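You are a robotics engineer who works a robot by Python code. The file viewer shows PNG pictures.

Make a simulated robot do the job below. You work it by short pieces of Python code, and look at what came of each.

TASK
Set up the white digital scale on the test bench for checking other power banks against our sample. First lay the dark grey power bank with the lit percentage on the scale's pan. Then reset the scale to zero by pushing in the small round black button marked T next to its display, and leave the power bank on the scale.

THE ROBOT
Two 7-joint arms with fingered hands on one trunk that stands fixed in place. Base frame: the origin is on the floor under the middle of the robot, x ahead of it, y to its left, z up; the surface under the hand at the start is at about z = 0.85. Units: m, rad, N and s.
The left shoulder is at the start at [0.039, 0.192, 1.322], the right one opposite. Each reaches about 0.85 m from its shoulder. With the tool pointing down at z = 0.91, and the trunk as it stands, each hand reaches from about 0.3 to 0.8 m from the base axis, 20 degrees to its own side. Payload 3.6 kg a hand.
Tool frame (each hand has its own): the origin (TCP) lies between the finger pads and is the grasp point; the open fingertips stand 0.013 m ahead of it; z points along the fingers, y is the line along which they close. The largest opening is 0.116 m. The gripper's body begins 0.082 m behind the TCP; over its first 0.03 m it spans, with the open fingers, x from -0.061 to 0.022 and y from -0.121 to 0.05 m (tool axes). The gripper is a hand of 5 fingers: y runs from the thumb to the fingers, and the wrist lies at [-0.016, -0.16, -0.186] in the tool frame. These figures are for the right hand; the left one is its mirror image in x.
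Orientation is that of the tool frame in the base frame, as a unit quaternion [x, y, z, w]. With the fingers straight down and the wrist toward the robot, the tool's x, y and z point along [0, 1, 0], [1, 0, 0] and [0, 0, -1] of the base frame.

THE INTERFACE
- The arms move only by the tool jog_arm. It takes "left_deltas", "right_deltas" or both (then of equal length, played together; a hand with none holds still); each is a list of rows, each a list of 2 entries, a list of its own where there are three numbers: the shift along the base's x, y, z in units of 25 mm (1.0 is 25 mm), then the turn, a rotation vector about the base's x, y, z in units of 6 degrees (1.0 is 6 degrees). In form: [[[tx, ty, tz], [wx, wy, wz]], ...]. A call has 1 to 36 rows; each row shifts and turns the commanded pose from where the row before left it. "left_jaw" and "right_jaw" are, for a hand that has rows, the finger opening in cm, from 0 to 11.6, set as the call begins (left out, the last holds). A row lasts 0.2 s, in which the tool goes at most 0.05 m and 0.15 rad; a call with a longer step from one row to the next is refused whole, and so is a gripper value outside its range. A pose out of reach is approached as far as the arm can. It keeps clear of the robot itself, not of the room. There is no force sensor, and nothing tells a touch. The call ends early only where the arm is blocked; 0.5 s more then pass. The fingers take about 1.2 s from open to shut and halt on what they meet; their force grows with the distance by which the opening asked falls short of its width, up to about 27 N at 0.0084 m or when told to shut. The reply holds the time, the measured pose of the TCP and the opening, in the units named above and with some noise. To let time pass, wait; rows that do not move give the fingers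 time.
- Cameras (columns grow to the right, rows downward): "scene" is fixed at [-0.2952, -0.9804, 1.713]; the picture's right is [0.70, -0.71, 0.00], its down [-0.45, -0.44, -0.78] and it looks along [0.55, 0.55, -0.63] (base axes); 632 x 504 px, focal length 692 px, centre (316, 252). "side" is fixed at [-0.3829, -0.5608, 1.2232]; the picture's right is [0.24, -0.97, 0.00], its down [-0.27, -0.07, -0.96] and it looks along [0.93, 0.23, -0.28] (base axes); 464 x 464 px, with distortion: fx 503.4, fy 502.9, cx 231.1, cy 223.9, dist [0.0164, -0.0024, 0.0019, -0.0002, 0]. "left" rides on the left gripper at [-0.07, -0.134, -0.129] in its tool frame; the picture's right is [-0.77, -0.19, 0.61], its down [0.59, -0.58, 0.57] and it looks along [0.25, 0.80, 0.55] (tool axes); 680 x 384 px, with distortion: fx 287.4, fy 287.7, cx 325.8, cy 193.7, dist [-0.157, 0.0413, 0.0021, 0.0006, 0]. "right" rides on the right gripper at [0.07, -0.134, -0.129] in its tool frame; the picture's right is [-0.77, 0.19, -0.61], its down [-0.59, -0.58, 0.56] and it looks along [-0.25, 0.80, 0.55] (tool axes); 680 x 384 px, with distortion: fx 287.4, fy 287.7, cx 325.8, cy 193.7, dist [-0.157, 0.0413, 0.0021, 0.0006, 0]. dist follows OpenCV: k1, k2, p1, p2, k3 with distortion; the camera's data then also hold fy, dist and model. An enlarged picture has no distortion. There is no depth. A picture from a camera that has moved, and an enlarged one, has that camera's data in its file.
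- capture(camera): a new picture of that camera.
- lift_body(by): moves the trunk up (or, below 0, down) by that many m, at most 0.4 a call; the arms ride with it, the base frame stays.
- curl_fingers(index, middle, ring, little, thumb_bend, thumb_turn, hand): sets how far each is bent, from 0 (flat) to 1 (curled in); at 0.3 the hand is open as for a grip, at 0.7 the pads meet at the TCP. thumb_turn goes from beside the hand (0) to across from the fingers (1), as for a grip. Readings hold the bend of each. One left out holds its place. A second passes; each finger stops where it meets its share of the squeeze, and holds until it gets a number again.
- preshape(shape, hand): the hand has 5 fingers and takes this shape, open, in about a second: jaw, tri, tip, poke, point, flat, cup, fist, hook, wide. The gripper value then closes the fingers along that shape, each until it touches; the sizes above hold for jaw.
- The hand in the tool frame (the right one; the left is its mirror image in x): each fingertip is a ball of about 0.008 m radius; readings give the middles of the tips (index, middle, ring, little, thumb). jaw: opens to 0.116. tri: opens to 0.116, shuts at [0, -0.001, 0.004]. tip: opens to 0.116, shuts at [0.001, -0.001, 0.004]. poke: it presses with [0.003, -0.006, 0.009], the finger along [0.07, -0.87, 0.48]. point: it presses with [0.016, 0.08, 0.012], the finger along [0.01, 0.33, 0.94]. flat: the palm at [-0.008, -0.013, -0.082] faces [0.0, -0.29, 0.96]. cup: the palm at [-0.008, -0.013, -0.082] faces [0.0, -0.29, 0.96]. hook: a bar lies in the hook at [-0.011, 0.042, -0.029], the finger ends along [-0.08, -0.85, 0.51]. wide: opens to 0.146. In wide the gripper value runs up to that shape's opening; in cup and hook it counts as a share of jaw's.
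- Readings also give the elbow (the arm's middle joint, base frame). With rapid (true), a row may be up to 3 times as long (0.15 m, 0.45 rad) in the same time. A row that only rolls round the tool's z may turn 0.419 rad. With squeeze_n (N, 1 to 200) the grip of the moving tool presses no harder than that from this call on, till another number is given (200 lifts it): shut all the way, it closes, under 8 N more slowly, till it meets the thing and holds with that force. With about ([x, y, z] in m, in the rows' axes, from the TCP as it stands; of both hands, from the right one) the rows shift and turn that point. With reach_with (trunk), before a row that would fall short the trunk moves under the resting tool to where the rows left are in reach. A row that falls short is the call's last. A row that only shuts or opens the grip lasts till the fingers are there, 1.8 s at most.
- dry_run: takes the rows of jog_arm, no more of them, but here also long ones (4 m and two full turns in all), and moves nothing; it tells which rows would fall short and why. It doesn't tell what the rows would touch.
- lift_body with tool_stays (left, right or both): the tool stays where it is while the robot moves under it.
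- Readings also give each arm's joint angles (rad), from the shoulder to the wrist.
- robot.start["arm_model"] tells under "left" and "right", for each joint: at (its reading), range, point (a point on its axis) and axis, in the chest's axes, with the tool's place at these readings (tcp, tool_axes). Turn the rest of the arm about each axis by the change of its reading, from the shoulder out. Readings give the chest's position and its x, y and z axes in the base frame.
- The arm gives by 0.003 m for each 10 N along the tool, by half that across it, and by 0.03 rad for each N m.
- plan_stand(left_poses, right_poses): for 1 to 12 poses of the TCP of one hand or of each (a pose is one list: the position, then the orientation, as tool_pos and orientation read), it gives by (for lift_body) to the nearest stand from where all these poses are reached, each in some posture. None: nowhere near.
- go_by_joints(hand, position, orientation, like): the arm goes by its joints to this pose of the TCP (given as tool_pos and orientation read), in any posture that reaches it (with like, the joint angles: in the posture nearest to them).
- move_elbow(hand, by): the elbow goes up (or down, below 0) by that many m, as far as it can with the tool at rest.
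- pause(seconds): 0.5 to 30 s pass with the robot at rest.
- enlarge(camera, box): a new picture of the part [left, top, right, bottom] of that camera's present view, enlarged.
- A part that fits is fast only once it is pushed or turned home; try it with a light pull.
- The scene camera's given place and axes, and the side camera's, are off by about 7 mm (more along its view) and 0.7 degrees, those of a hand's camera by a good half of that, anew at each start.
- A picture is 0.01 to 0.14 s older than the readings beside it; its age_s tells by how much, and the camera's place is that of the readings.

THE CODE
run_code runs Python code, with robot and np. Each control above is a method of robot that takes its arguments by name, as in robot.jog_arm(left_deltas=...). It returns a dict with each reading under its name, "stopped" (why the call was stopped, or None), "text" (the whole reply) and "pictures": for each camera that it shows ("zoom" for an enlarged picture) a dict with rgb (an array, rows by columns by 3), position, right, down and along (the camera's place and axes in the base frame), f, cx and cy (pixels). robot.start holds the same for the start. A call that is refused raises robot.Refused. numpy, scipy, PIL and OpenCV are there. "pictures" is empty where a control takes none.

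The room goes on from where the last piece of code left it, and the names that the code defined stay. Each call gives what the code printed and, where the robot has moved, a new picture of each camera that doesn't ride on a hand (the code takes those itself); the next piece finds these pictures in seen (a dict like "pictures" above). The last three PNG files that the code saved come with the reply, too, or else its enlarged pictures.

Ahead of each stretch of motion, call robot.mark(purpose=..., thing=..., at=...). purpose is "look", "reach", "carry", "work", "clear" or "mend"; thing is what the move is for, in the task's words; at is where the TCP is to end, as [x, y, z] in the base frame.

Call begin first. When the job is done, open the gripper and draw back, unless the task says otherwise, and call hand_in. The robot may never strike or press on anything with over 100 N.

Request:
begin()

```text
The code runs in /workdir/runs/start0.
time: 0.0
left_tool_pos: [0.4253, -0.0782, 1.0974]
left_orientation: [0.707, 0.707, 0.0, 0.0]
left_opening: 0.1159
left_shape: jaw
left_bend: [0.3, 0.3, 0.3, 0.3, 0.3, 0.98]
left_fingertips: [[-0.0096, 0.0664, 0.005], [0.01, 0.0664, 0.0042], [0.0281, 0.0659, 0.0002], [0.0445, 0.065, -0.0198], [0.0005, -0.0666, 0.0037]]
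left_joint angles: [0.557, -0.145, -0.723, 2.135, -0.431, -2.0, 0.641]
left_elbow: [0.1926, 0.1123, 1.0632]
right_tool_pos: [0.3552, -0.4533, 1.0732]
right_orientation: [0.707, 0.707, 0.0, 0.0]
right_opening: 0.1159
right_shape: jaw
right_bend: [0.3, 0.3, 0.3, 0.3, 0.3, 0.98]
right_fingertips: [[0.0099, 0.0661, 0.0055], [-0.0102, 0.0667, 0.0051], [-0.0285, 0.0661, 0.0], [-0.0437, 0.0661, -0.0204], [-0.0004, -0.0664, 0.003]]
right_joint angles: [-0.82, 1.257, 0.656, 2.145, 1.215, -0.688, 0.23]
right_elbow: [-0.094, -0.4841, 1.2815]
trunk travel left (down, up): [-0.512, 0.25]
chest position: [0.0076, -0.0004, 1.32]
chest axes: [[0.9997, 0.0, -0.0262], [0.0, 1.0, 0.0004], [0.0262, -0.0004, 0.9997]]
at 0 s; pictures: scene, side
```

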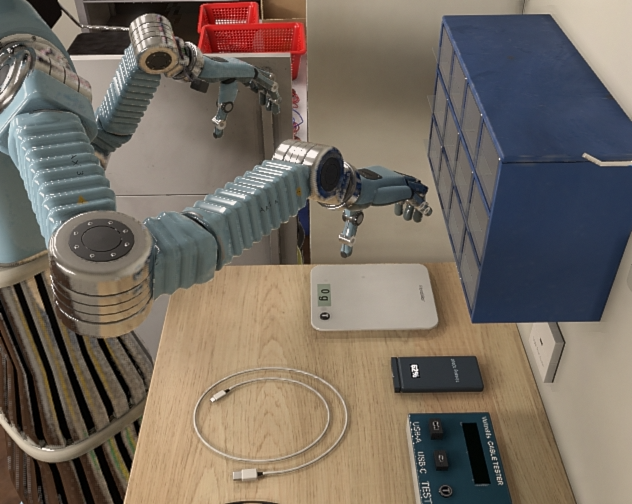

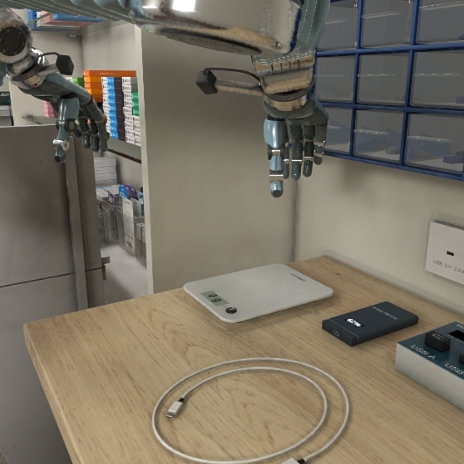

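```python
import json
from PIL import Image
print(robot.start.keys())
for k,v in robot.start['pictures'].items():
    print(k,{a:b for a,b in v.items() if a!='rgb'})
print(robot.start['arm_model'])
z1=robot.enlarge(camera='scene',box=[290,240,510,420])
z2=robot.enlarge(camera='side',box=[170,230,440,400])
print(z1['text'])
for z in (z1,z2):
    print({a:b for a,b in z['pictures']['zoom'].items() if a!='rgb'}, z['pictures']['zoom']['rgb'].shape)
```

```text
dict_keys(['stopped', 'text', 'time', 'left_tool_pos', 'left_orientation', 'left_opening', 'left_shape', 'left_bend', 'left_fingertips', 'left_joint angles', 'left_elbow', 'right_tool_pos', 'right_orientation', 'right_opening', 'right_shape', 'right_bend', 'right_fingertips', 'right_joint angles', 'right_elbow', 'trunk travel left (down, up)', 'chest position', 'chest axes', 'pictures', 'arm_model'])
scene {'position': array([-0.2952, -0.9804,  1.713 ]), 'right': array([ 0.7012, -0.713 ,  0.    ]), 'down': array([-0.4477, -0.4403, -0.7783]), 'along': array([ 0.5549,  0.5457, -0.6279]), 'f': 692.4, 'cx': 316.0, 'cy': 252.0, 'age_s': 0.077}
right {'position': array([ 0.2216, -0.3833,  1.2048]), 'right': array([ 0.1886, -0.7678,  0.6123]), 'down': array([-0.5758, -0.5915, -0.5643]), 'along': array([ 0.7955, -0.2462, -0.5537]), 'f': 287.4, 'cx': 325.8, 'cy': 193.7, 'fy': 287.7, 'dist': array([-0.157 ,  0.0413,  0.0021,  0.0006,  0.    ]), 'model': 'radial', 'age_s': 0.108}
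left {'position': array([ 0.2917, -0.1462,  1.2249]), 'right': array([-0.186 , -0.7693, -0.6112]), 'down': array([-0.5779,  0.5887, -0.5651]), 'along': array([ 0.7946,  0.2481, -0.5542]), 'f': 287.4, 'cx': 325.8, 'cy': 193.7, 'fy': 287.7, 'dist': array([-0.157 ,  0.0413,  0.0021,  0.0006,  0.    ]), 'model': 'radial', 'age_s': 0.105}
side {'position': array([-0.3829, -0.5608,  1.2232]), 'right': array([ 0.2439, -0.9698,  0.    ]), 'down': array([-0.2724, -0.0685, -0.9597]), 'along': array([ 0.9308,  0.2341, -0.2809]), 'f': 503.4, 'cx': 231.1, 'cy': 223.9, 'fy': 502.9, 'dist': array([ 0.0164, -0.0024,  0.0019, -0.0002,  0.    ]), 'model': 'radial', 'age_s': 0.092}
{'left': {'at': [0.55711, -0.14416, -0.72257, 2.13419, -0.43022, -2.00067, 0.64088], 'range': [[-1.15192, 2.96706], [-0.40143, 2.56563], [-2.56563, 2.56563], [0.03491, 2.51327], [-2.86234, 2.86234], [-2.00713, 2.00713], [-3.00197, 3.00197]], 'point': [[0.0198, 0.1252, 0.0], [0.0304, 0.1923, 0.0029], [0.0751, 0.175, -0.0775], [0.1936, 0.1127, -0.2525], [0.2273, 0.0463, -0.1909], [0.2579, -0.0601, -0.0293], [0.2998, -0.0601, -0.065]], 'axis': [[0.0, -0.9555, -0.2951], [0.8487, -0.156, 0.5053], [-0.4775, 0.1843, 0.8591], [-0.7317, -0.6247, -0.2727], [-0.1562, 0.5431, -0.825], [-0.3882, -0.8018, -0.4543], [-0.7605, 0.0003, 0.6494]], 'slides': [False, False, False, False, False, False, False], 'tcp': [0.4229, -0.0764, -0.2114], 'tool_axes': [[-0.0001, 1.0, -0.0005], [0.9997, 0.0001, 0.0263], [0.0263, -0.0005, -0.9997]]}, 'right': {'at': [-0.821, 1.25646, 0.65694, 2.14536, 1.21423, -0.68801, 0.23056], 'range': [[-1.15192, 2.96706], [-0.40143, 2.56563], [-2.56563, 2.56563], [0.03491, 2.51327], [-2.86234, 2.86234], [-2.00713, 2.00713], [-3.00197, 3.00197]], 'point': [[0.0198, -0.124, 0.0001], [0.0051, -0.1901, 0.0063],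 [-0.0344, -0.2741, -0.0062], [-0.1002, -0.4818, -0.039], [-0.005, -0.4968, -0.0472], [0.1886, -0.4683, -0.0534], [0.2305, -0.4683, -0.0891]], 'axis': [[-0.0001, -0.9552, 0.2959], [-0.6815, 0.2166, 0.699], [-0.4219, -0.8968, -0.1334], [0.0573, -0.1732, 0.9832], [0.9888, 0.1456, -0.0319], [0.149, -0.9733, 0.1748], [0.7603, -0.0003, -0.6496]], 'slides': [False, False, False, False, False, False, False], 'tcp': [0.3535, -0.4522, -0.2355], 'tool_axes': [[-0.0005, 1.0, -0.0011], [0.9997, 0.0005, 0.026], [0.026, -0.0011, -0.9997]]}}
2.80 times; it has an f, cx and cy of its own
{'position': array([-0.2952, -0.9804,  1.713 ]), 'right': array([ 0.7012, -0.713 ,  0.    ]), 'down': array([-0.4477, -0.4403, -0.7783]), 'along': array([ 0.5549,  0.5457, -0.6279]), 'f': 1938.6, 'cx': 80.8, 'cy': 33.6, 'age_s': 0.077} (504, 632, 3)
{'position': array([-0.3829, -0.5608,  1.2232]), 'right': array([ 0.2439, -0.9698,  0.    ]), 'down': array([-0.2724, -0.0685, -0.9597]), 'along': array([ 0.9308,  0.2341, -0.2809]), 'f': 866.8, 'cx': 105.1, 'cy': 75.7, 'age_s': 0.092} (464, 464, 3)
at 0 s; pictures: 002_zoom.png, 003_zoom.png
```

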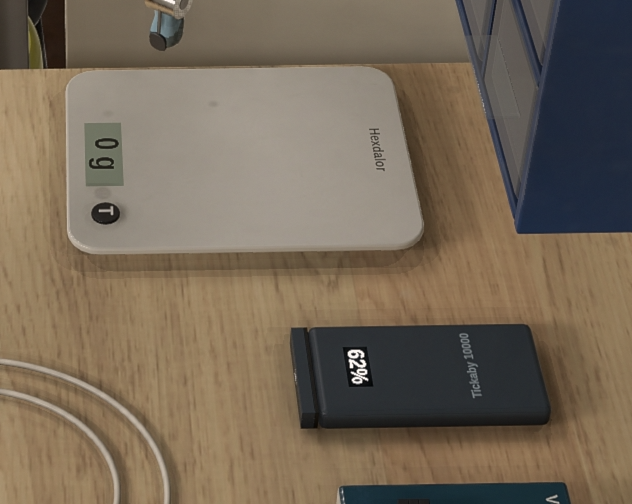

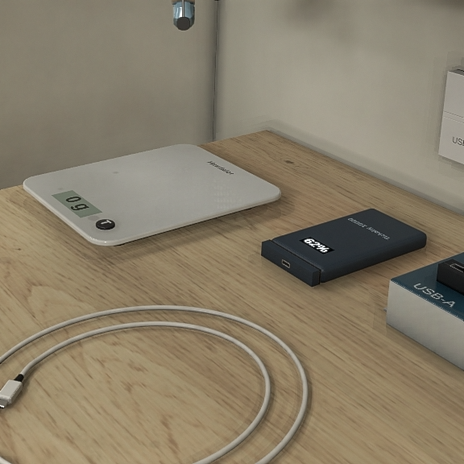

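```python
r=robot.capture(camera='right'); l=robot.capture(camera='left')
R0=r['pictures']['right']; L0=l['pictures']['left']
Image.fromarray(R0['rgb']).resize((1360,768),Image.LANCZOS).save('r0.png')
Image.fromarray(L0['rgb']).resize((1360,768),Image.LANCZOS).save('l0.png')
```

```text
at 0 s; pictures: r0.png, l0.png
```

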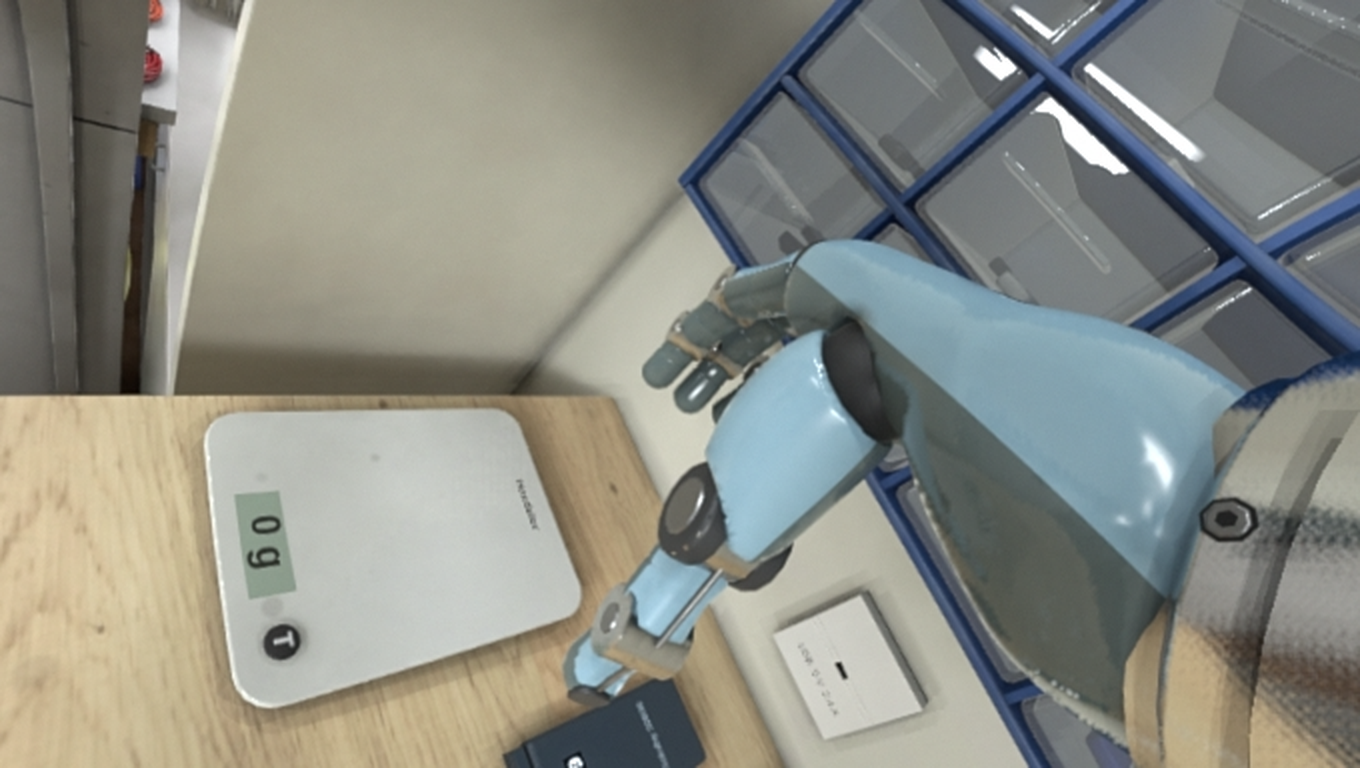

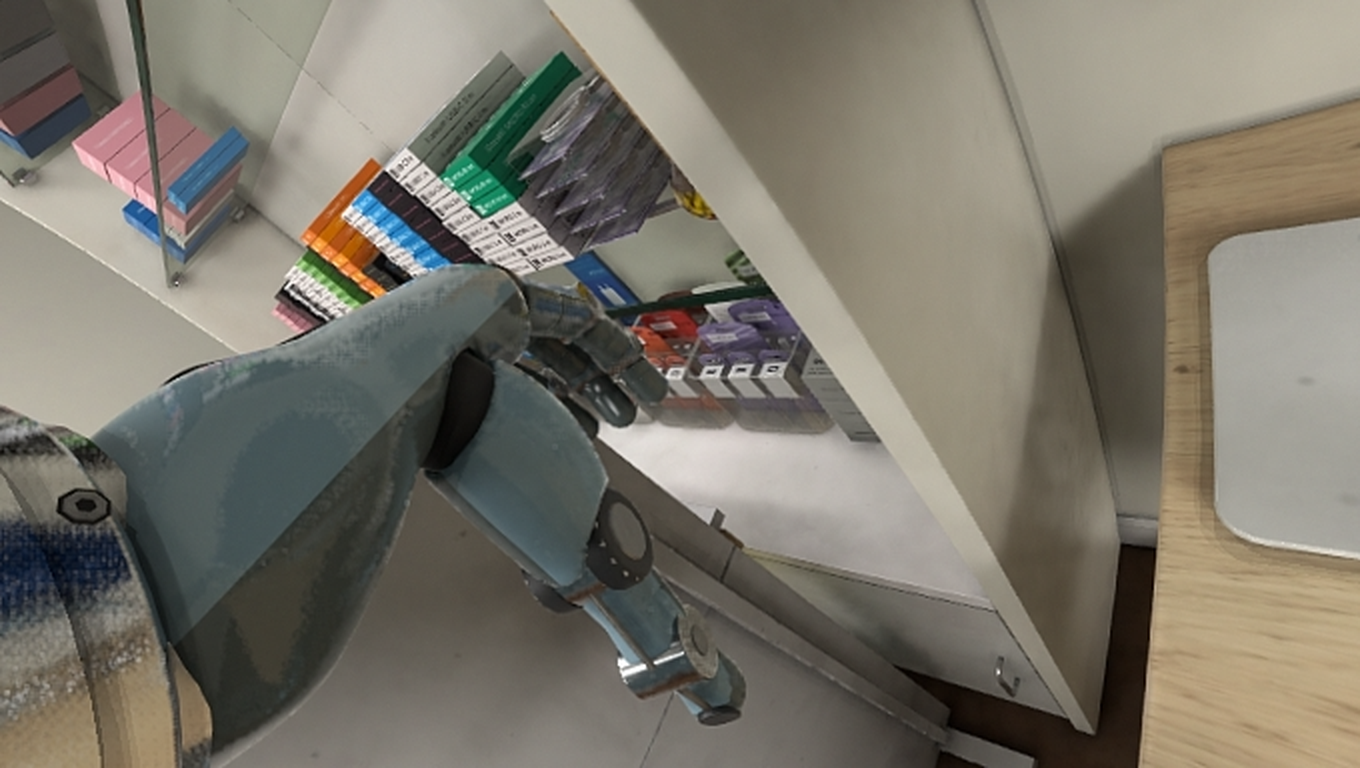

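```python
def zoom(cam,box,name=None):
    z=robot.enlarge(camera=cam,box=box)['pictures']['zoom']
    if name: Image.fromarray(z['rgb']).save(name)
    return z
Zs_pb=zoom('scene',[380,325,495,420],'a.png')
Zd_pb=zoom('side',[315,268,425,378],'b.png')
Zr_pb=zoom('right',[235,300,385,384],'c.png')
for z in (Zs_pb,Zd_pb,Zr_pb): print({a:b for a,b in z.items() if a!='rgb'}, z['rgb'].shape)
```

```text
{'position': array([-0.2952, -0.9804,  1.713 ]), 'right': array([ 0.7012, -0.713 ,  0.    ]), 'down': array([-0.4477, -0.4403, -0.7783]), 'along': array([ 0.5549,  0.5457, -0.6279]), 'f': 3673.2, 'cx': -328.6, 'cy': -387.3, 'age_s': 0.077} (504, 632, 3)
{'position': array([-0.3829, -0.5608,  1.2232]), 'right': array([ 0.2439, -0.9698,  0.    ]), 'down': array([-0.2724, -0.0685, -0.9597]), 'along': array([ 0.9308,  0.2341, -0.2809]), 'f': 2127.2, 'cx': -353.4, 'cy': -185.5, 'age_s': 0.092} (464, 464, 3)
{'position': array([ 0.2216, -0.3833,  1.2048]), 'right': array([ 0.1886, -0.7678,  0.6123]), 'down': array([-0.5758, -0.5915, -0.5643]), 'along': array([ 0.7955, -0.2462, -0.5537]), 'f': 1128.8, 'cx': 409.2, 'cy': -425.4, 'age_s': 0.108} (385, 680, 3)
at 0 s; pictures: a.png, b.png, c.png
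```

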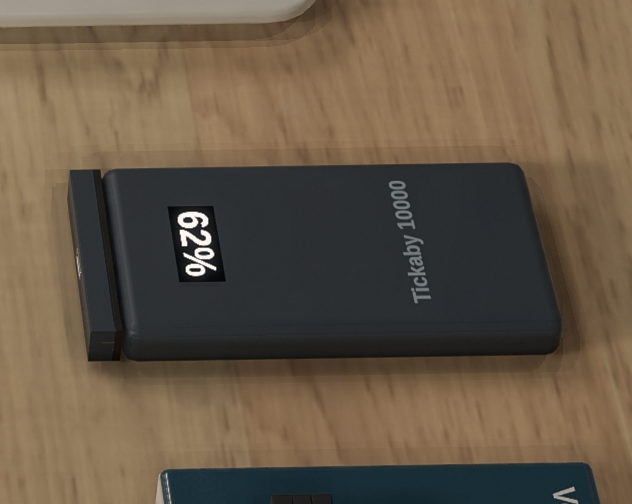

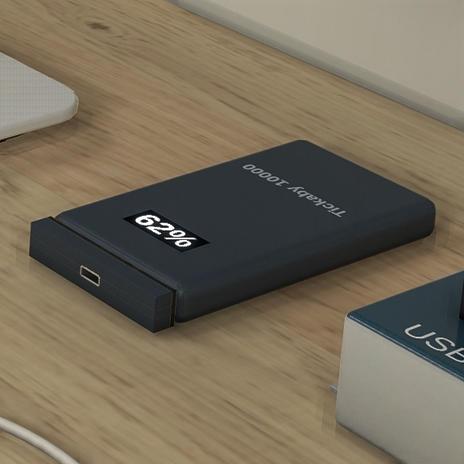

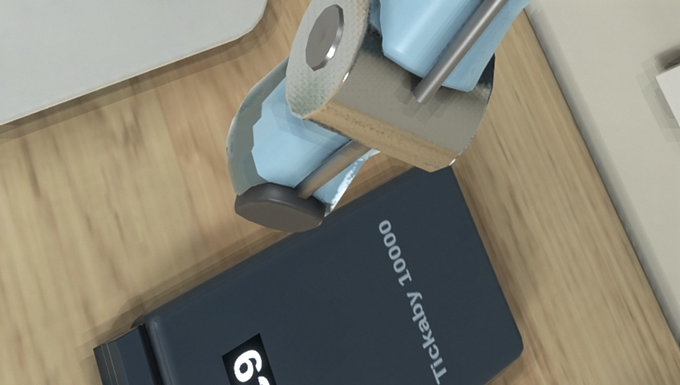

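```python
Zs_t=zoom('scene',[295,255,400,340],'a.png')
Zd_t=zoom('side',[175,260,255,340],'b.png')
Zr_t=zoom('right',[60,230,240,360],'c.png')
for z in (Zs_t,Zd_t,Zr_t): print({a:b for a,b in z.items() if a!='rgb'}, z['rgb'].shape)
```

```text
{'position': array([-0.2952, -0.9804,  1.713 ]), 'right': array([ 0.7012, -0.713 ,  0.    ]), 'down': array([-0.4477, -0.4403, -0.7783]), 'along': array([ 0.5549,  0.5457, -0.6279]), 'f': 4105.3, 'cx': 129.2, 'cy': -17.8, 'age_s': 0.077} (504, 632, 3)
{'position': array([-0.3829, -0.5608,  1.2232]), 'right': array([ 0.2439, -0.9698,  0.    ]), 'down': array([-0.2724, -0.0685, -0.9597]), 'along': array([ 0.9308,  0.2341, -0.2809]), 'f': 2924.1, 'cx': 325.3, 'cy': -209.6, 'age_s': 0.092} (464, 464, 3)
{'position': array([ 0.2216, -0.3833,  1.2048]), 'right': array([ 0.1886, -0.7678,  0.6123]), 'down': array([-0.5758, -0.5915, -0.5643]), 'along': array([ 0.7955, -0.2462, -0.5537]), 'f': 708.1, 'cx': 830.6, 'cy': -90.9, 'age_s': 0.108} (385, 680, 3)
at 0 s; pictures: a.png, b.png, c.png
```

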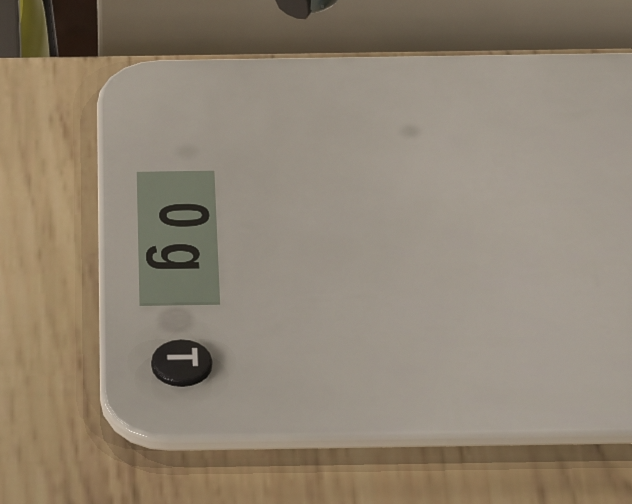

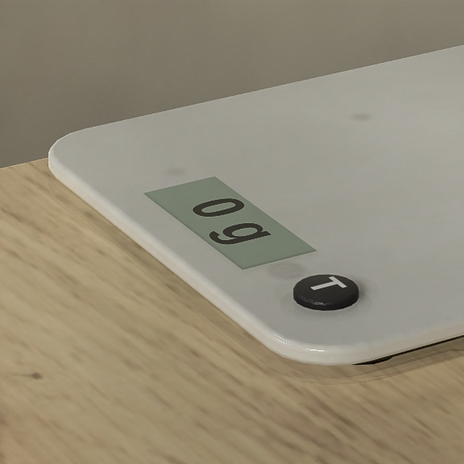

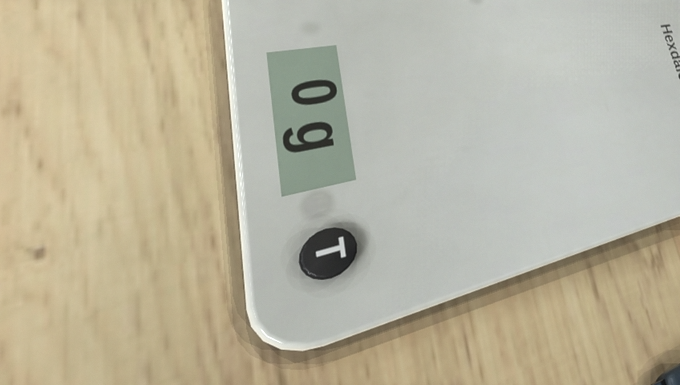

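```python
import cv2
from scipy.spatial.transform import Rotation as Rot
def ray(p,u,v):
    if 'dist' in p and p.get('dist') is not None:
        K=np.array([[p['f'],0,p['cx']],[0,p.get('fy',p['f']),p['cy']],[0,0,1]])
        x,y=cv2.undistortPointsIter(np.array([[[u,v]]],float),K,np.array(p['dist'],float),None,None,(3,100,1e-9))[0,0]
    else:
        x=(u-p['cx'])/p['f']; y=(v-p['cy'])/p['f']
    d=x*np.array(p['right'])+y*np.array(p['down'])+np.array(p['along'])
    return np.array(p['position']),d/np.linalg.norm(d)
def proj(p,X):
    d=np.array(X)-p['position']; c=np.array([d@p['right'],d@p['down'],d@p['along']])
    x,y=c[0]/c[2],c[1]/c[2]
    if 'dist' in p:
        k1,k2,p1,p2,k3=p['dist']; r2=x*x+y*y; s=1+k1*r2+k2*r2*r2+k3*r2**3
        x,y=x*s+2*p1*x*y+p2*(r2+2*x*x), y*s+p1*(r2+2*y*y)+2*p2*x*y
    return np.array([p['cx']+p['f']*x,p['cy']+p.get('fy',p['f'])*y])
def tri(obs):
    A=np.zeros((3,3));b=np.zeros(3);rs=[]
    for p,u,v in obs:
        o,d=ray(p,u,v); M=np.eye(3)-np.outer(d,d); A+=M;b+=M@o; rs.append((o,M))
    X=np.linalg.solve(A,b)
    return X,[round(float(np.linalg.norm(M@(X-o))),4) for o,M in rs]
def onz(p,u,v,z):
    o,d=ray(p,u,v); return o+d*(z-o[2])/d[2]
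np.set_printoptions(precision=4,suppress=True)
pts={
'd1':[(Zs_t,137,172),(Zd_t,144,193),(Zr_t,267,52)],
'd2':[(Zs_t,214,170.5),(Zd_t,215,177),(Zr_t,336,45)],
'd3':[(Zs_t,220,304),(Zd_t,317,251),(Zr_t,356,179)],
'd4':[(Zs_t,140,305),(Zd_t,242,269),(Zr_t,282,196)],
'T':[(Zs_t,182,358),(Zd_t,326,286),(Zr_t,329,250)],
'spot':[(Zs_t,410,131),(Zd_t,360,117),(Zr_t,476,-1)],
'pd1':[(Zs_pb,168,207),(Zd_pb,123,219),(Zr_pb,222,355)],
'pd2':[(Zs_pb,214,205),(Zd_pb,152,208),(Zr_pb,258,334)],
'pd3':[(Zs_pb,226,281),(Zd_pb,209,242)],
'pd4':[(Zs_pb,179,282),(Zd_pb,179,254)],
'cap1':[(Zs_pb,71,170),(Zd_pb,31,222),(Zr_pb,107,343)],
'cap2':[(Zs_pb,90,332),(Zd_pb,155,296)],
'cap2b':[(Zs_pb,89,361),(Zd_pb,155,332)],
'zero':[(Zs_pb,397,184),(Zd_pb,249,167),(Zr_pb,385,227)],
'Tick':[(Zs_pb,421,298),(Zd_pb,338,213),(Zr_pb,440,377)],
}
for k,o in pts.items():
    print(k,*tri(o), 'scene+side',tri(o[:2])[0], ('scene+right',tri([o[0],o[2]])[0],'side+right',tri([o[1],o[2]])[0]) if len(o)>2 else '')
```

```text
d1 [ 0.3821 -0.3123  0.8649] [0.0054, 0.0015, 0.0046] scene+side [ 0.3927 -0.3083  0.8593] ('scene+right', array([ 0.3791, -0.3144,  0.8709]), 'side+right', array([ 0.3774, -0.3126,  0.8655]))
d2 [ 0.3994 -0.3292  0.8646] [0.0056, 0.0016, 0.0047] scene+side [ 0.4099 -0.3254  0.8593] ('scene+right', array([ 0.3964, -0.3309,  0.8703]), 'side+right', array([ 0.3945, -0.3296,  0.8651]))
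d3 [ 0.356  -0.3722  0.8653] [0.006, 0.0018, 0.0048] scene+side [ 0.3673 -0.3684  0.859 ] ('scene+right', array([ 0.3537, -0.3735,  0.871 ]), 'side+right', array([ 0.3515, -0.3723,  0.8653]))
d4 [ 0.3387 -0.3552  0.8658] [0.0061, 0.0018, 0.0048] scene+side [ 0.3505 -0.3509  0.8588] ('scene+right', array([ 0.3363, -0.357 ,  0.8719]), 'side+right', array([ 0.3342, -0.3551,  0.8658]))
T [ 0.3294 -0.3816  0.8681] [0.0061, 0.0018, 0.005] scene+side [ 0.3408 -0.3779  0.8614] ('scene+right', array([ 0.3276, -0.3826,  0.8733]), 'side+right', array([ 0.325 , -0.3813,  0.8679]))
spot [ 0.4567 -0.3606  0.8638] [0.0055, 0.0014, 0.0045] scene+side [ 0.4665 -0.3572  0.8596] ('scene+right', array([ 0.4541, -0.3616,  0.8681]), 'side+right', array([ 0.4512, -0.3612,  0.8646]))
pd1 [ 0.3459 -0.5569  0.8644] [0.007, 0.0027, 0.0048] scene+side [ 0.3566 -0.5553  0.8586] ('scene+right', array([ 0.3449, -0.5563,  0.8686]), 'side+right', array([ 0.3418, -0.557 ,  0.8629]))
pd2 [ 0.3554 -0.5668  0.8651] [0.0073, 0.0025, 0.0055] scene+side [ 0.3663 -0.5655  0.8597] ('scene+right', array([ 0.3544, -0.566 ,  0.8688]), 'side+right', array([ 0.3508, -0.5667,  0.8638]))
pd3 [ 0.3454 -0.5863  0.8587] [0.0032, 0.0032] scene+side [ 0.3454 -0.5863  0.8587] 
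pd4 [ 0.3362 -0.5759  0.8574] [0.0033, 0.0033] scene+side [ 0.3362 -0.5759  0.8574] 
cap1 [ 0.3376 -0.5241  0.8624] [0.0076, 0.0021, 0.0064] scene+side [ 0.3497 -0.5225  0.8563] ('scene+right', array([ 0.3368, -0.5235,  0.8657]), 'side+right', array([ 0.3324, -0.5235,  0.8618]))
cap2 [ 0.3029 -0.5684  0.857 ] [0.0029, 0.0029] scene+side [ 0.3029 -0.5684  0.857 ] 
cap2b [ 0.3034 -0.569   0.8432] [0.0033, 0.0033] scene+side [ 0.3034 -0.569   0.8432] 
zero [ 0.4016 -0.6025  0.8649] [0.0074, 0.0031, 0.0048] scene+side [ 0.4124 -0.6011  0.8596] ('scene+right', array([ 0.4002, -0.6015,  0.8692]), 'side+right', array([ 0.3974, -0.6027,  0.8632]))
Tick [ 0.3687 -0.6339  0.8655] [0.0076, 0.003, 0.0051] scene+side [ 0.3803 -0.6328  0.8593] ('scene+right', array([ 0.3678, -0.6331,  0.8695]), 'side+right', array([ 0.364 , -0.6336,  0.8641]))
at 0 s; pictures: none, as the robot has not moved
```

```python
S=robot.start
def tipsW(s,h):
    Rm=Rot.from_quat(s[h+'_orientation']).as_matrix()
    return np.array(s[h+'_tool_pos'])+np.array(s[h+'_fingertips'])@Rm.T
def draw(z,P,name,r=0.008):
    im=np.ascontiguousarray(z['rgb'].copy())
    for X in P:
        u=proj(z,X); d=(np.array(X)-z['position'])@z['along']
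        cv2.circle(im,(int(round(u[0])),int(round(u[1]))),max(2,int(z['f']*r/d)),(255,0,0),1)
    Image.fromarray(im).save(name)
Zs_h=zoom('scene',[330,175,440,265]); Zd_h=zoom('side',[245,110,340,205]); Zr_h=zoom('right',[260,120,420,360])
for z,n in ((Zs_h,'a.png'),(Zd_h,'b.png'),(Zr_h,'c.png')):
    draw(z,tipsW(S,'right'),n); print([proj(z,X).round(1) for X in tipsW(S,'right')])
```

```text
[array([352.5, 236.7]), array([409.5, 264.3]), array([461.2, 277.9]), array([511.9, 240.9]), array([ 59.3, 457.7])]
[array([179. , 323.1]), array([239.4, 324.3]), array([295.2, 312. ]), array([344.7, 252.2]), array([144.8, 402.4])]
[array([316.3, 111.5]), array([343.3, 130.9]), array([372.3, 145. ]), array([416.5, 141.5]), array([269.4, 352.2])]
at 0 s; pictures: a.png, b.png, c.png
```

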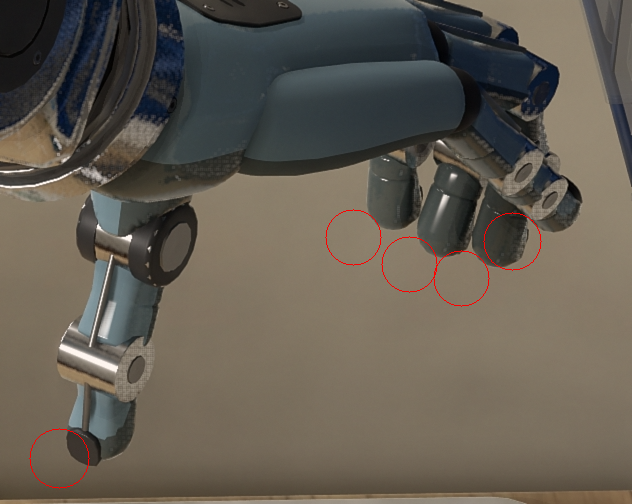

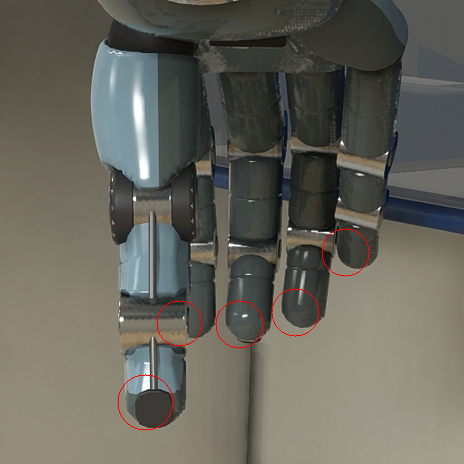

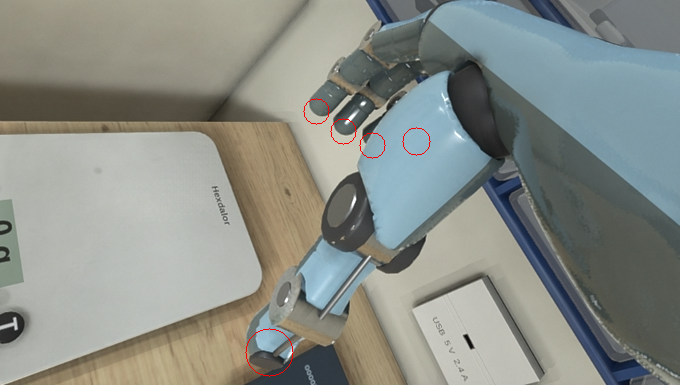

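```python
Zs_l=zoom('scene',[195,60,300,145]); Zd_l=zoom('side',[35,90,115,170]); 
for z,n in ((Zs_l,'a.png'),(Zd_l,'b.png')):
    draw(z,tipsW(S,'left'),n); print([proj(z,X).round(1) for X in tipsW(S,'left')])
Zs_c=zoom('scene',[380,280,632,504],'c.png')
```

```text
[array([457.6, 318.6]), array([416.3, 296.2]), array([377. , 267.2]), array([337.8, 195.2]), array([111.5, 451.5])]
[array([390.2, 336.2]), array([336.1, 331.8]), array([285.1, 318.2]), array([234. , 256.3]), array([135.4, 391.5])]
at 0 s; pictures: a.png, b.png, c.png
```

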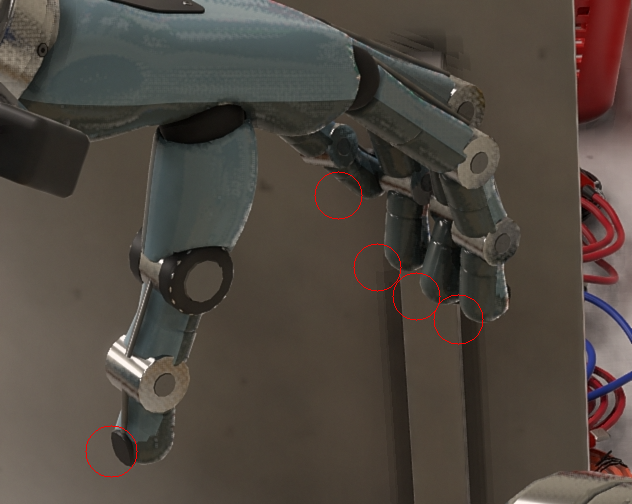

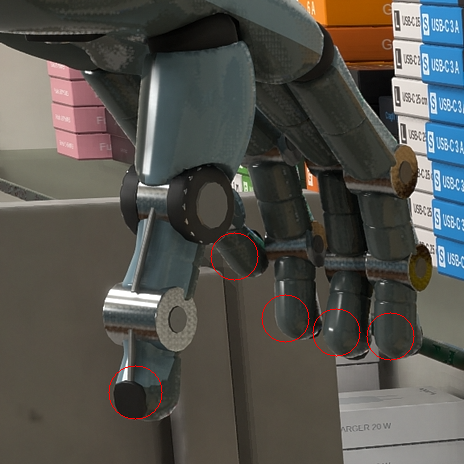

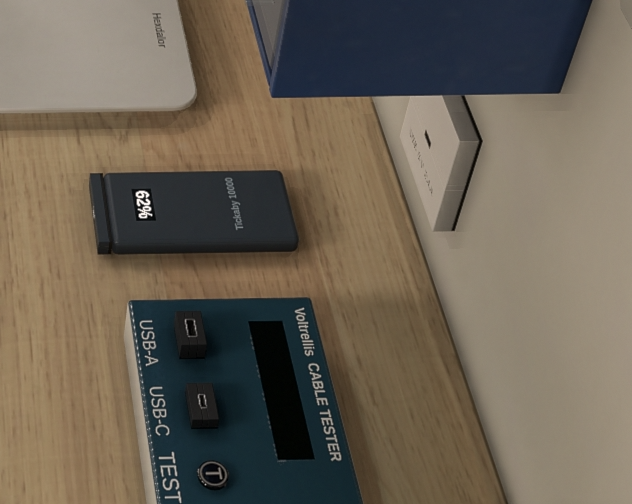

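```python
from scipy.optimize import least_squares
P0=S['pictures']
def camname(p):
    for k in ('scene','side'):
        if np.allclose(p['position'],P0[k]['position'],atol=1e-3): return k
    return 'right'
def corr(p,c):
    B=np.array([p['right'],p['down'],p['along']]).T
    U,_,Vt=np.linalg.svd(B);B=U@Vt
    B2=B@Rot.from_rotvec(c[3:]).as_matrix()
    q=dict(p); q['position']=np.array(p['position'])+B@c[:3]; q['right'],q['down'],q['along']=B2.T
    return q
tr=tipsW(S,'right'); tl=tipsW(S,'left')
known=[(Zs_h,tr[0],393,204),(Zs_h,tr[1],446,231),(Zs_h,tr[2],499,241),(Zs_h,tr[3],556,207),(Zs_h,tr[4],102,432),
(Zd_h,tr[1],248,319),(Zd_h,tr[2],303,306),(Zd_h,tr[3],355,247),(Zd_h,tr[4],156,400),
(Zr_h,tr[0],320,104),(Zr_h,tr[1],347,123),(Zr_h,tr[4],272,348),
(Zs_l,tl[0],486,298),(Zs_l,tl[1],444,279),(Zs_l,tl[2],407,248),(Zs_l,tl[4],149,438),
(Zd_l,tl[0],398,336),(Zd_l,tl[1],344,334),(Zd_l,tl[2],295,317),(Zd_l,tl[4],153,394)]
pts['cabFL']=[(P0['scene'],428,159),(R0,341,90)]
del pts['cabFL']
def BA(pts,known,flat=()):
    names=list(pts); X0=np.array([tri(pts[k])[0] for k in names])
    ci={'scene':0,'side':1,'right':2}
    def res(x):
        C=x[:18].reshape(3,6); X=x[18:].reshape(-1,3); r=[]
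        for i in range(3):
            s=0.6 if i==2 else 1
            r+=list(C[i,:3]/(np.array([0.004,0.004,0.007])*s))+list(C[i,3:]/(0.008*s))
        for k,Xi in zip(names,X):
            for p,u,v in pts[k]:
                n=camname(p); f0=P0[n]['f']
                r+=list((proj(corr(p,C[ci[n]]),Xi)-[u,v])*f0/p['f']/0.5)
        for p,Xi,u,v in known:
            n=camname(p); d=(Xi-p['position'])@p['along']
            r+=list((proj(corr(p,C[ci[n]]),Xi)-[u,v])/p['f']*d/0.0015)
        for g in flat:
            z=np.array([X[names.index(k)][2] for k in g]); r+=list((z-z.mean())/0.0004)
        return np.array(r)
    s=least_squares(res,np.r_[np.zeros(18),X0.ravel()],x_scale=0.01)
    C=s.x[:18].reshape(3,6)
    cov=np.linalg.inv(s.jac.T@s.jac); sd=np.sqrt(np.diag(cov))[18:].reshape(-1,3)
    print('cost',s.cost,len(s.fun)); print(C)
    return {n:C[i] for n,i in ci.items()},dict(zip(names,s.x[18:].reshape(-1,3))),dict(zip(names,sd))
flat=[('d1','d2','d3','d4','spot'),('pd1','pd2','pd3','pd4','zero','Tick')]
C,X,sd=BA(pts,known,flat)
for k in X: print(k,X[k],sd[k])
fix=lambda p: corr(p,C[camname(p)])
```

```text
cost 17.718882152525 151
[[-0.0049  0.0037 -0.0024 -0.0031 -0.006   0.0129]
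 [-0.0018  0.0004  0.0006 -0.0005 -0.0023  0.0039]
 [-0.0004  0.0026 -0.0007 -0.0038 -0.008  -0.0039]]
d1 [ 0.3693 -0.3124  0.8681] [0.0014 0.001  0.0013]
d2 [ 0.3858 -0.3292  0.8681] [0.0014 0.0009 0.0013]
d3 [ 0.3439 -0.3713  0.8681] [0.0013 0.0008 0.0013]
d4 [ 0.3272 -0.3545  0.8681] [0.0012 0.0009 0.0012]
T [ 0.3181 -0.3803  0.8703] [0.0012 0.0008 0.0014]
spot [ 0.4411 -0.3605  0.8681] [0.0016 0.0009 0.0013]
pd1 [ 0.3351 -0.5536  0.8652] [0.0013 0.0008 0.0013]
pd2 [ 0.3445 -0.5633  0.8654] [0.0013 0.0008 0.0013]
pd3 [ 0.3236 -0.5839  0.8653] [0.0016 0.0009 0.0013]
pd4 [ 0.3133 -0.5739  0.8652] [0.0015 0.0009 0.0013]
cap1 [ 0.3263 -0.5208  0.8634] [0.0013 0.0008 0.0014]
cap2 [ 0.2813 -0.5664  0.8644] [0.0019 0.001  0.0017]
cap2b [ 0.2815 -0.567   0.851 ] [0.0019 0.001  0.0018]
zero [ 0.3901 -0.5985  0.8653] [0.0015 0.0009 0.0013]
Tick [ 0.358  -0.6297  0.8654] [0.0014 0.001  0.0013]
at 0 s; pictures: none, as the robot has not moved
```

```python
def az(a,b): d=b-a; return np.degrees(np.arctan2(d[1],d[0]))
zs=fix(Zs_pb); zd=fix(Zd_pb)
print('bank bottom edge', onz(zs,135,360,0.852),onz(zs,545,355,0.852), az(onz(zs,135,360,0.852),onz(zs,545,355,0.852)))
print('bank top far edge', az(onz(zs,115,169,0.864),onz(zs,510,163,0.864)))
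print('disp az',az(X['d1'],X['d2']),az(X['d4'],X['d1']),az(X['Tick'],X['zero']), az(X['cap2'],X['cap1']))
th=np.radians(-45.5)
U=np.array([np.cos(th),np.sin(th),0]); V=np.array([-np.sin(th),np.cos(th),0])
uv=lambda P: np.array([P@U,P@V,P[2]])
W=lambda u,v,z: u*U+v*V+np.array([0,0,z])
for k in X: print(k,uv(X[k]))
for n,(a,b,z) in {'farL':(115,169,.864),'farR':(510,163,.864),'nearLb':(135,360,.852),'nearRb':(545,355,.852),'endTop':(527,185,.864),'endTop2':(558,315,.864),'capTR':(100,170,.8645),'capTR2':(120,332,.8645)}.items(): print(n,uv(onz(zs,a,b,z)))
sc=fix(P0['scene']); sd_=fix(P0['side']); rr=fix(R0)
z1c=fix(z1['pictures']['zoom'])
for n,(a,b) in {'scale front':(67,150),'scale left':(230,67),'scale back':(407,150),'scale right':(250,250)}.items(): print(n,uv(onz(z1c,a,b,0.867)))
z2c=fix(z2['pictures']['zoom'])
T1,e=tri([(fix(Zs_c),130,300),(zd,348,314)]); print('tester corner',uv(T1),e)
print('tester back corner',uv(onz(fix(Zs_c),311,298,T1[2])))
T2,e=tri([(fix(Zs_c),192,327),(z2c,457,268)]); print('usb A top',uv(T2),e)
T3,e=tri([(sc,428,158),(rr,341,90)]); print('cab bottom far-left',uv(T3),e)
print('cab bottom near',uv(onz(sc,472,322,T3[2])),uv(onz(sc,601,320,T3[2])))
print('cab bottom edge from side',uv(onz(sd_,330,155,T3[2])),uv(onz(sd_,463,180,T3[2])))
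print('table back',uv(onz(sc,516,324,0.85)),uv(onz(sc,575,500,0.85)),'left edge',uv(onz(sc,250,264,.85)),'front',uv(onz(sc,168,300,.85)))
print('TCP',uv(np.array(S['right_tool_pos'])),'shoulder',uv(np.array([0.039,-0.192,1.322])), 'left tcp',uv(np.array(S['left_tool_pos'])))
```

```text
bank bottom edge [ 0.2906 -0.5769  0.852 ] [ 0.3758 -0.6633  0.852 ] -45.435550868731305
bank top far edge -45.22805814672583
disp az -45.49332411465551 44.98009802793582 44.15915369736192 45.365766500521175
d1 [0.4817 0.0444 0.8681]
d2 [0.5053 0.0444 0.8681]
d3 [ 0.5059 -0.015   0.8681]
d4 [ 0.4822 -0.0151  0.8681]
T [ 0.4942 -0.0397  0.8703]
spot [0.5663 0.062  0.8681]
pd1 [ 0.6297 -0.149   0.8652]
pd2 [ 0.6432 -0.1491  0.8654]
pd3 [ 0.6432 -0.1785  0.8653]
pd4 [ 0.6289 -0.1788  0.8652]
cap1 [ 0.6002 -0.1324  0.8634]
cap2 [ 0.6011 -0.1963  0.8644]
cap2b [ 0.6017 -0.1966  0.851 ]
zero [ 0.7003 -0.1412  0.8653]
Tick [ 0.7001 -0.1861  0.8654]
farL [ 0.6148 -0.1323  0.864 ]
farR [ 0.7363 -0.1318  0.864 ]
nearLb [ 0.6152 -0.1971  0.852 ]
nearRb [ 0.7365 -0.1969  0.852 ]
endTop [ 0.7399 -0.1408  0.864 ]
endTop2 [ 0.7396 -0.1919  0.864 ]
capTR [ 0.6101 -0.1331  0.8645]
capTR2 [ 0.61   -0.1968  0.8645]
scale front [0.4698 0.0197 0.867 ]
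scale left [0.5798 0.1006 0.867 ]
scale back [0.6879 0.0158 0.867 ]
scale right [ 0.5811 -0.0719  0.867 ]
tester corner [ 0.6141 -0.2649  0.8878] [0.0004, 0.0004]
tester back corner [ 0.7316 -0.2645  0.8878]
usb A top [ 0.6485 -0.2963  0.9018] [0.0004, 0.0004]
cab bottom far-left [0.6703 0.1029 1.0991] [0.0021, 0.0021]
cab bottom near [ 0.6748 -0.2894  1.0991] [ 0.835  -0.2886  1.0991]
cab bottom edge from side [ 0.6818 -0.0396  1.0991] [ 0.683  -0.2821  1.0991]
table back [ 0.8264 -0.0464  0.85  ] [ 0.8301 -0.3837  0.85  ] left edge [0.3509 0.125  0.85  ] front [0.2081 0.0256 0.85  ]
TCP [ 0.5723 -0.0644  1.0732] shoulder [ 0.1643 -0.1068  1.322 ] left tcp [0.3539 0.2485 1.0974]
at 0 s; pictures: none, as the robot has not moved
```

```python
Z=np.array([0,0,1.])
def ori(yaw=0,tilt=0,roll=0):
    # tool y along +V, z down; tilt>0 points the fingers toward the wall
    R0_=np.array([-U,V,-Z]).T
    return Rot.from_rotvec(Z*np.radians(yaw))*Rot.from_rotvec(-V*np.radians(tilt))*Rot.from_rotvec(U*np.radians(roll))*Rot.from_matrix(R0_)
print(uv(ori(0,10).apply([0,0,1])))
def rows_between(p0,R0_,p1,R1,n):
    dv=(R1*R0_.inv()).as_rotvec()
    return [[list((np.array(p1)-p0)/n/0.025),list(dv/n/np.radians(6))]]*n
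p0=np.array(S['right_tool_pos']); Rs=Rot.from_quat(S['right_orientation'])
for t in (0,10,20):
    poses=[list(W(0.662,-0.1645,0.865))+list(ori(0,t).as_quat()), list(W(0.59,0.0145,0.884))+list(ori(0,t).as_quat())]
    print(t,robot.plan_stand(right_poses=poses)['text'])
    rows=rows_between(p0,Rs,W(0.58,-0.1645,0.93),ori(0,t),8)+rows_between(W(0.58,-0.1645,0.93),ori(0,t),W(0.662,-0.1645,0.865),ori(0,t),4)
    print(robot.dry_run(right_deltas=rows)['text'])
Zw=zoom('scene',[255,120,385,225],'a.png'); Zc=zoom('scene',[400,120,640,340] if False else [392,130,632,335],'b.png'); Zc2=zoom('side',[300,60,464,224],'c.png')
```

```text
[ 0.1736 -0.     -0.9848]
0 by: -0.3
right hand would fall short: row 12 (row 12: the arm is stretched; short by 0.018 m and 0.0 rad; the last pose is in reach with the trunk moved by -0.05 m; with reach_with the robot looks for a place from which the rows are in reach)
right fingertips at the last pose, as now bent (base frame): [[0.387, -0.534, 0.861], [0.401, -0.548, 0.861], [0.413, -0.561, 0.866], [0.424, -0.572, 0.886], [0.299, -0.634, 0.862]]
10 by: -0.3
every row is in reach
right fingertips at the last pose, as now bent (base frame): [[0.388, -0.535, 0.86], [0.401, -0.548, 0.863], [0.413, -0.56, 0.871], [0.421, -0.569, 0.894], [0.299, -0.635, 0.862]]
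20 by: -0.3
every row is in reach
right fingertips at the last pose, as now bent (base frame): [[0.389, -0.536, 0.858], [0.401, -0.549, 0.865], [0.412, -0.56, 0.876], [0.418, -0.565, 0.9], [0.3, -0.635, 0.862]]
at 0 s; pictures: scene, side, a.png, b.png, c.png
```

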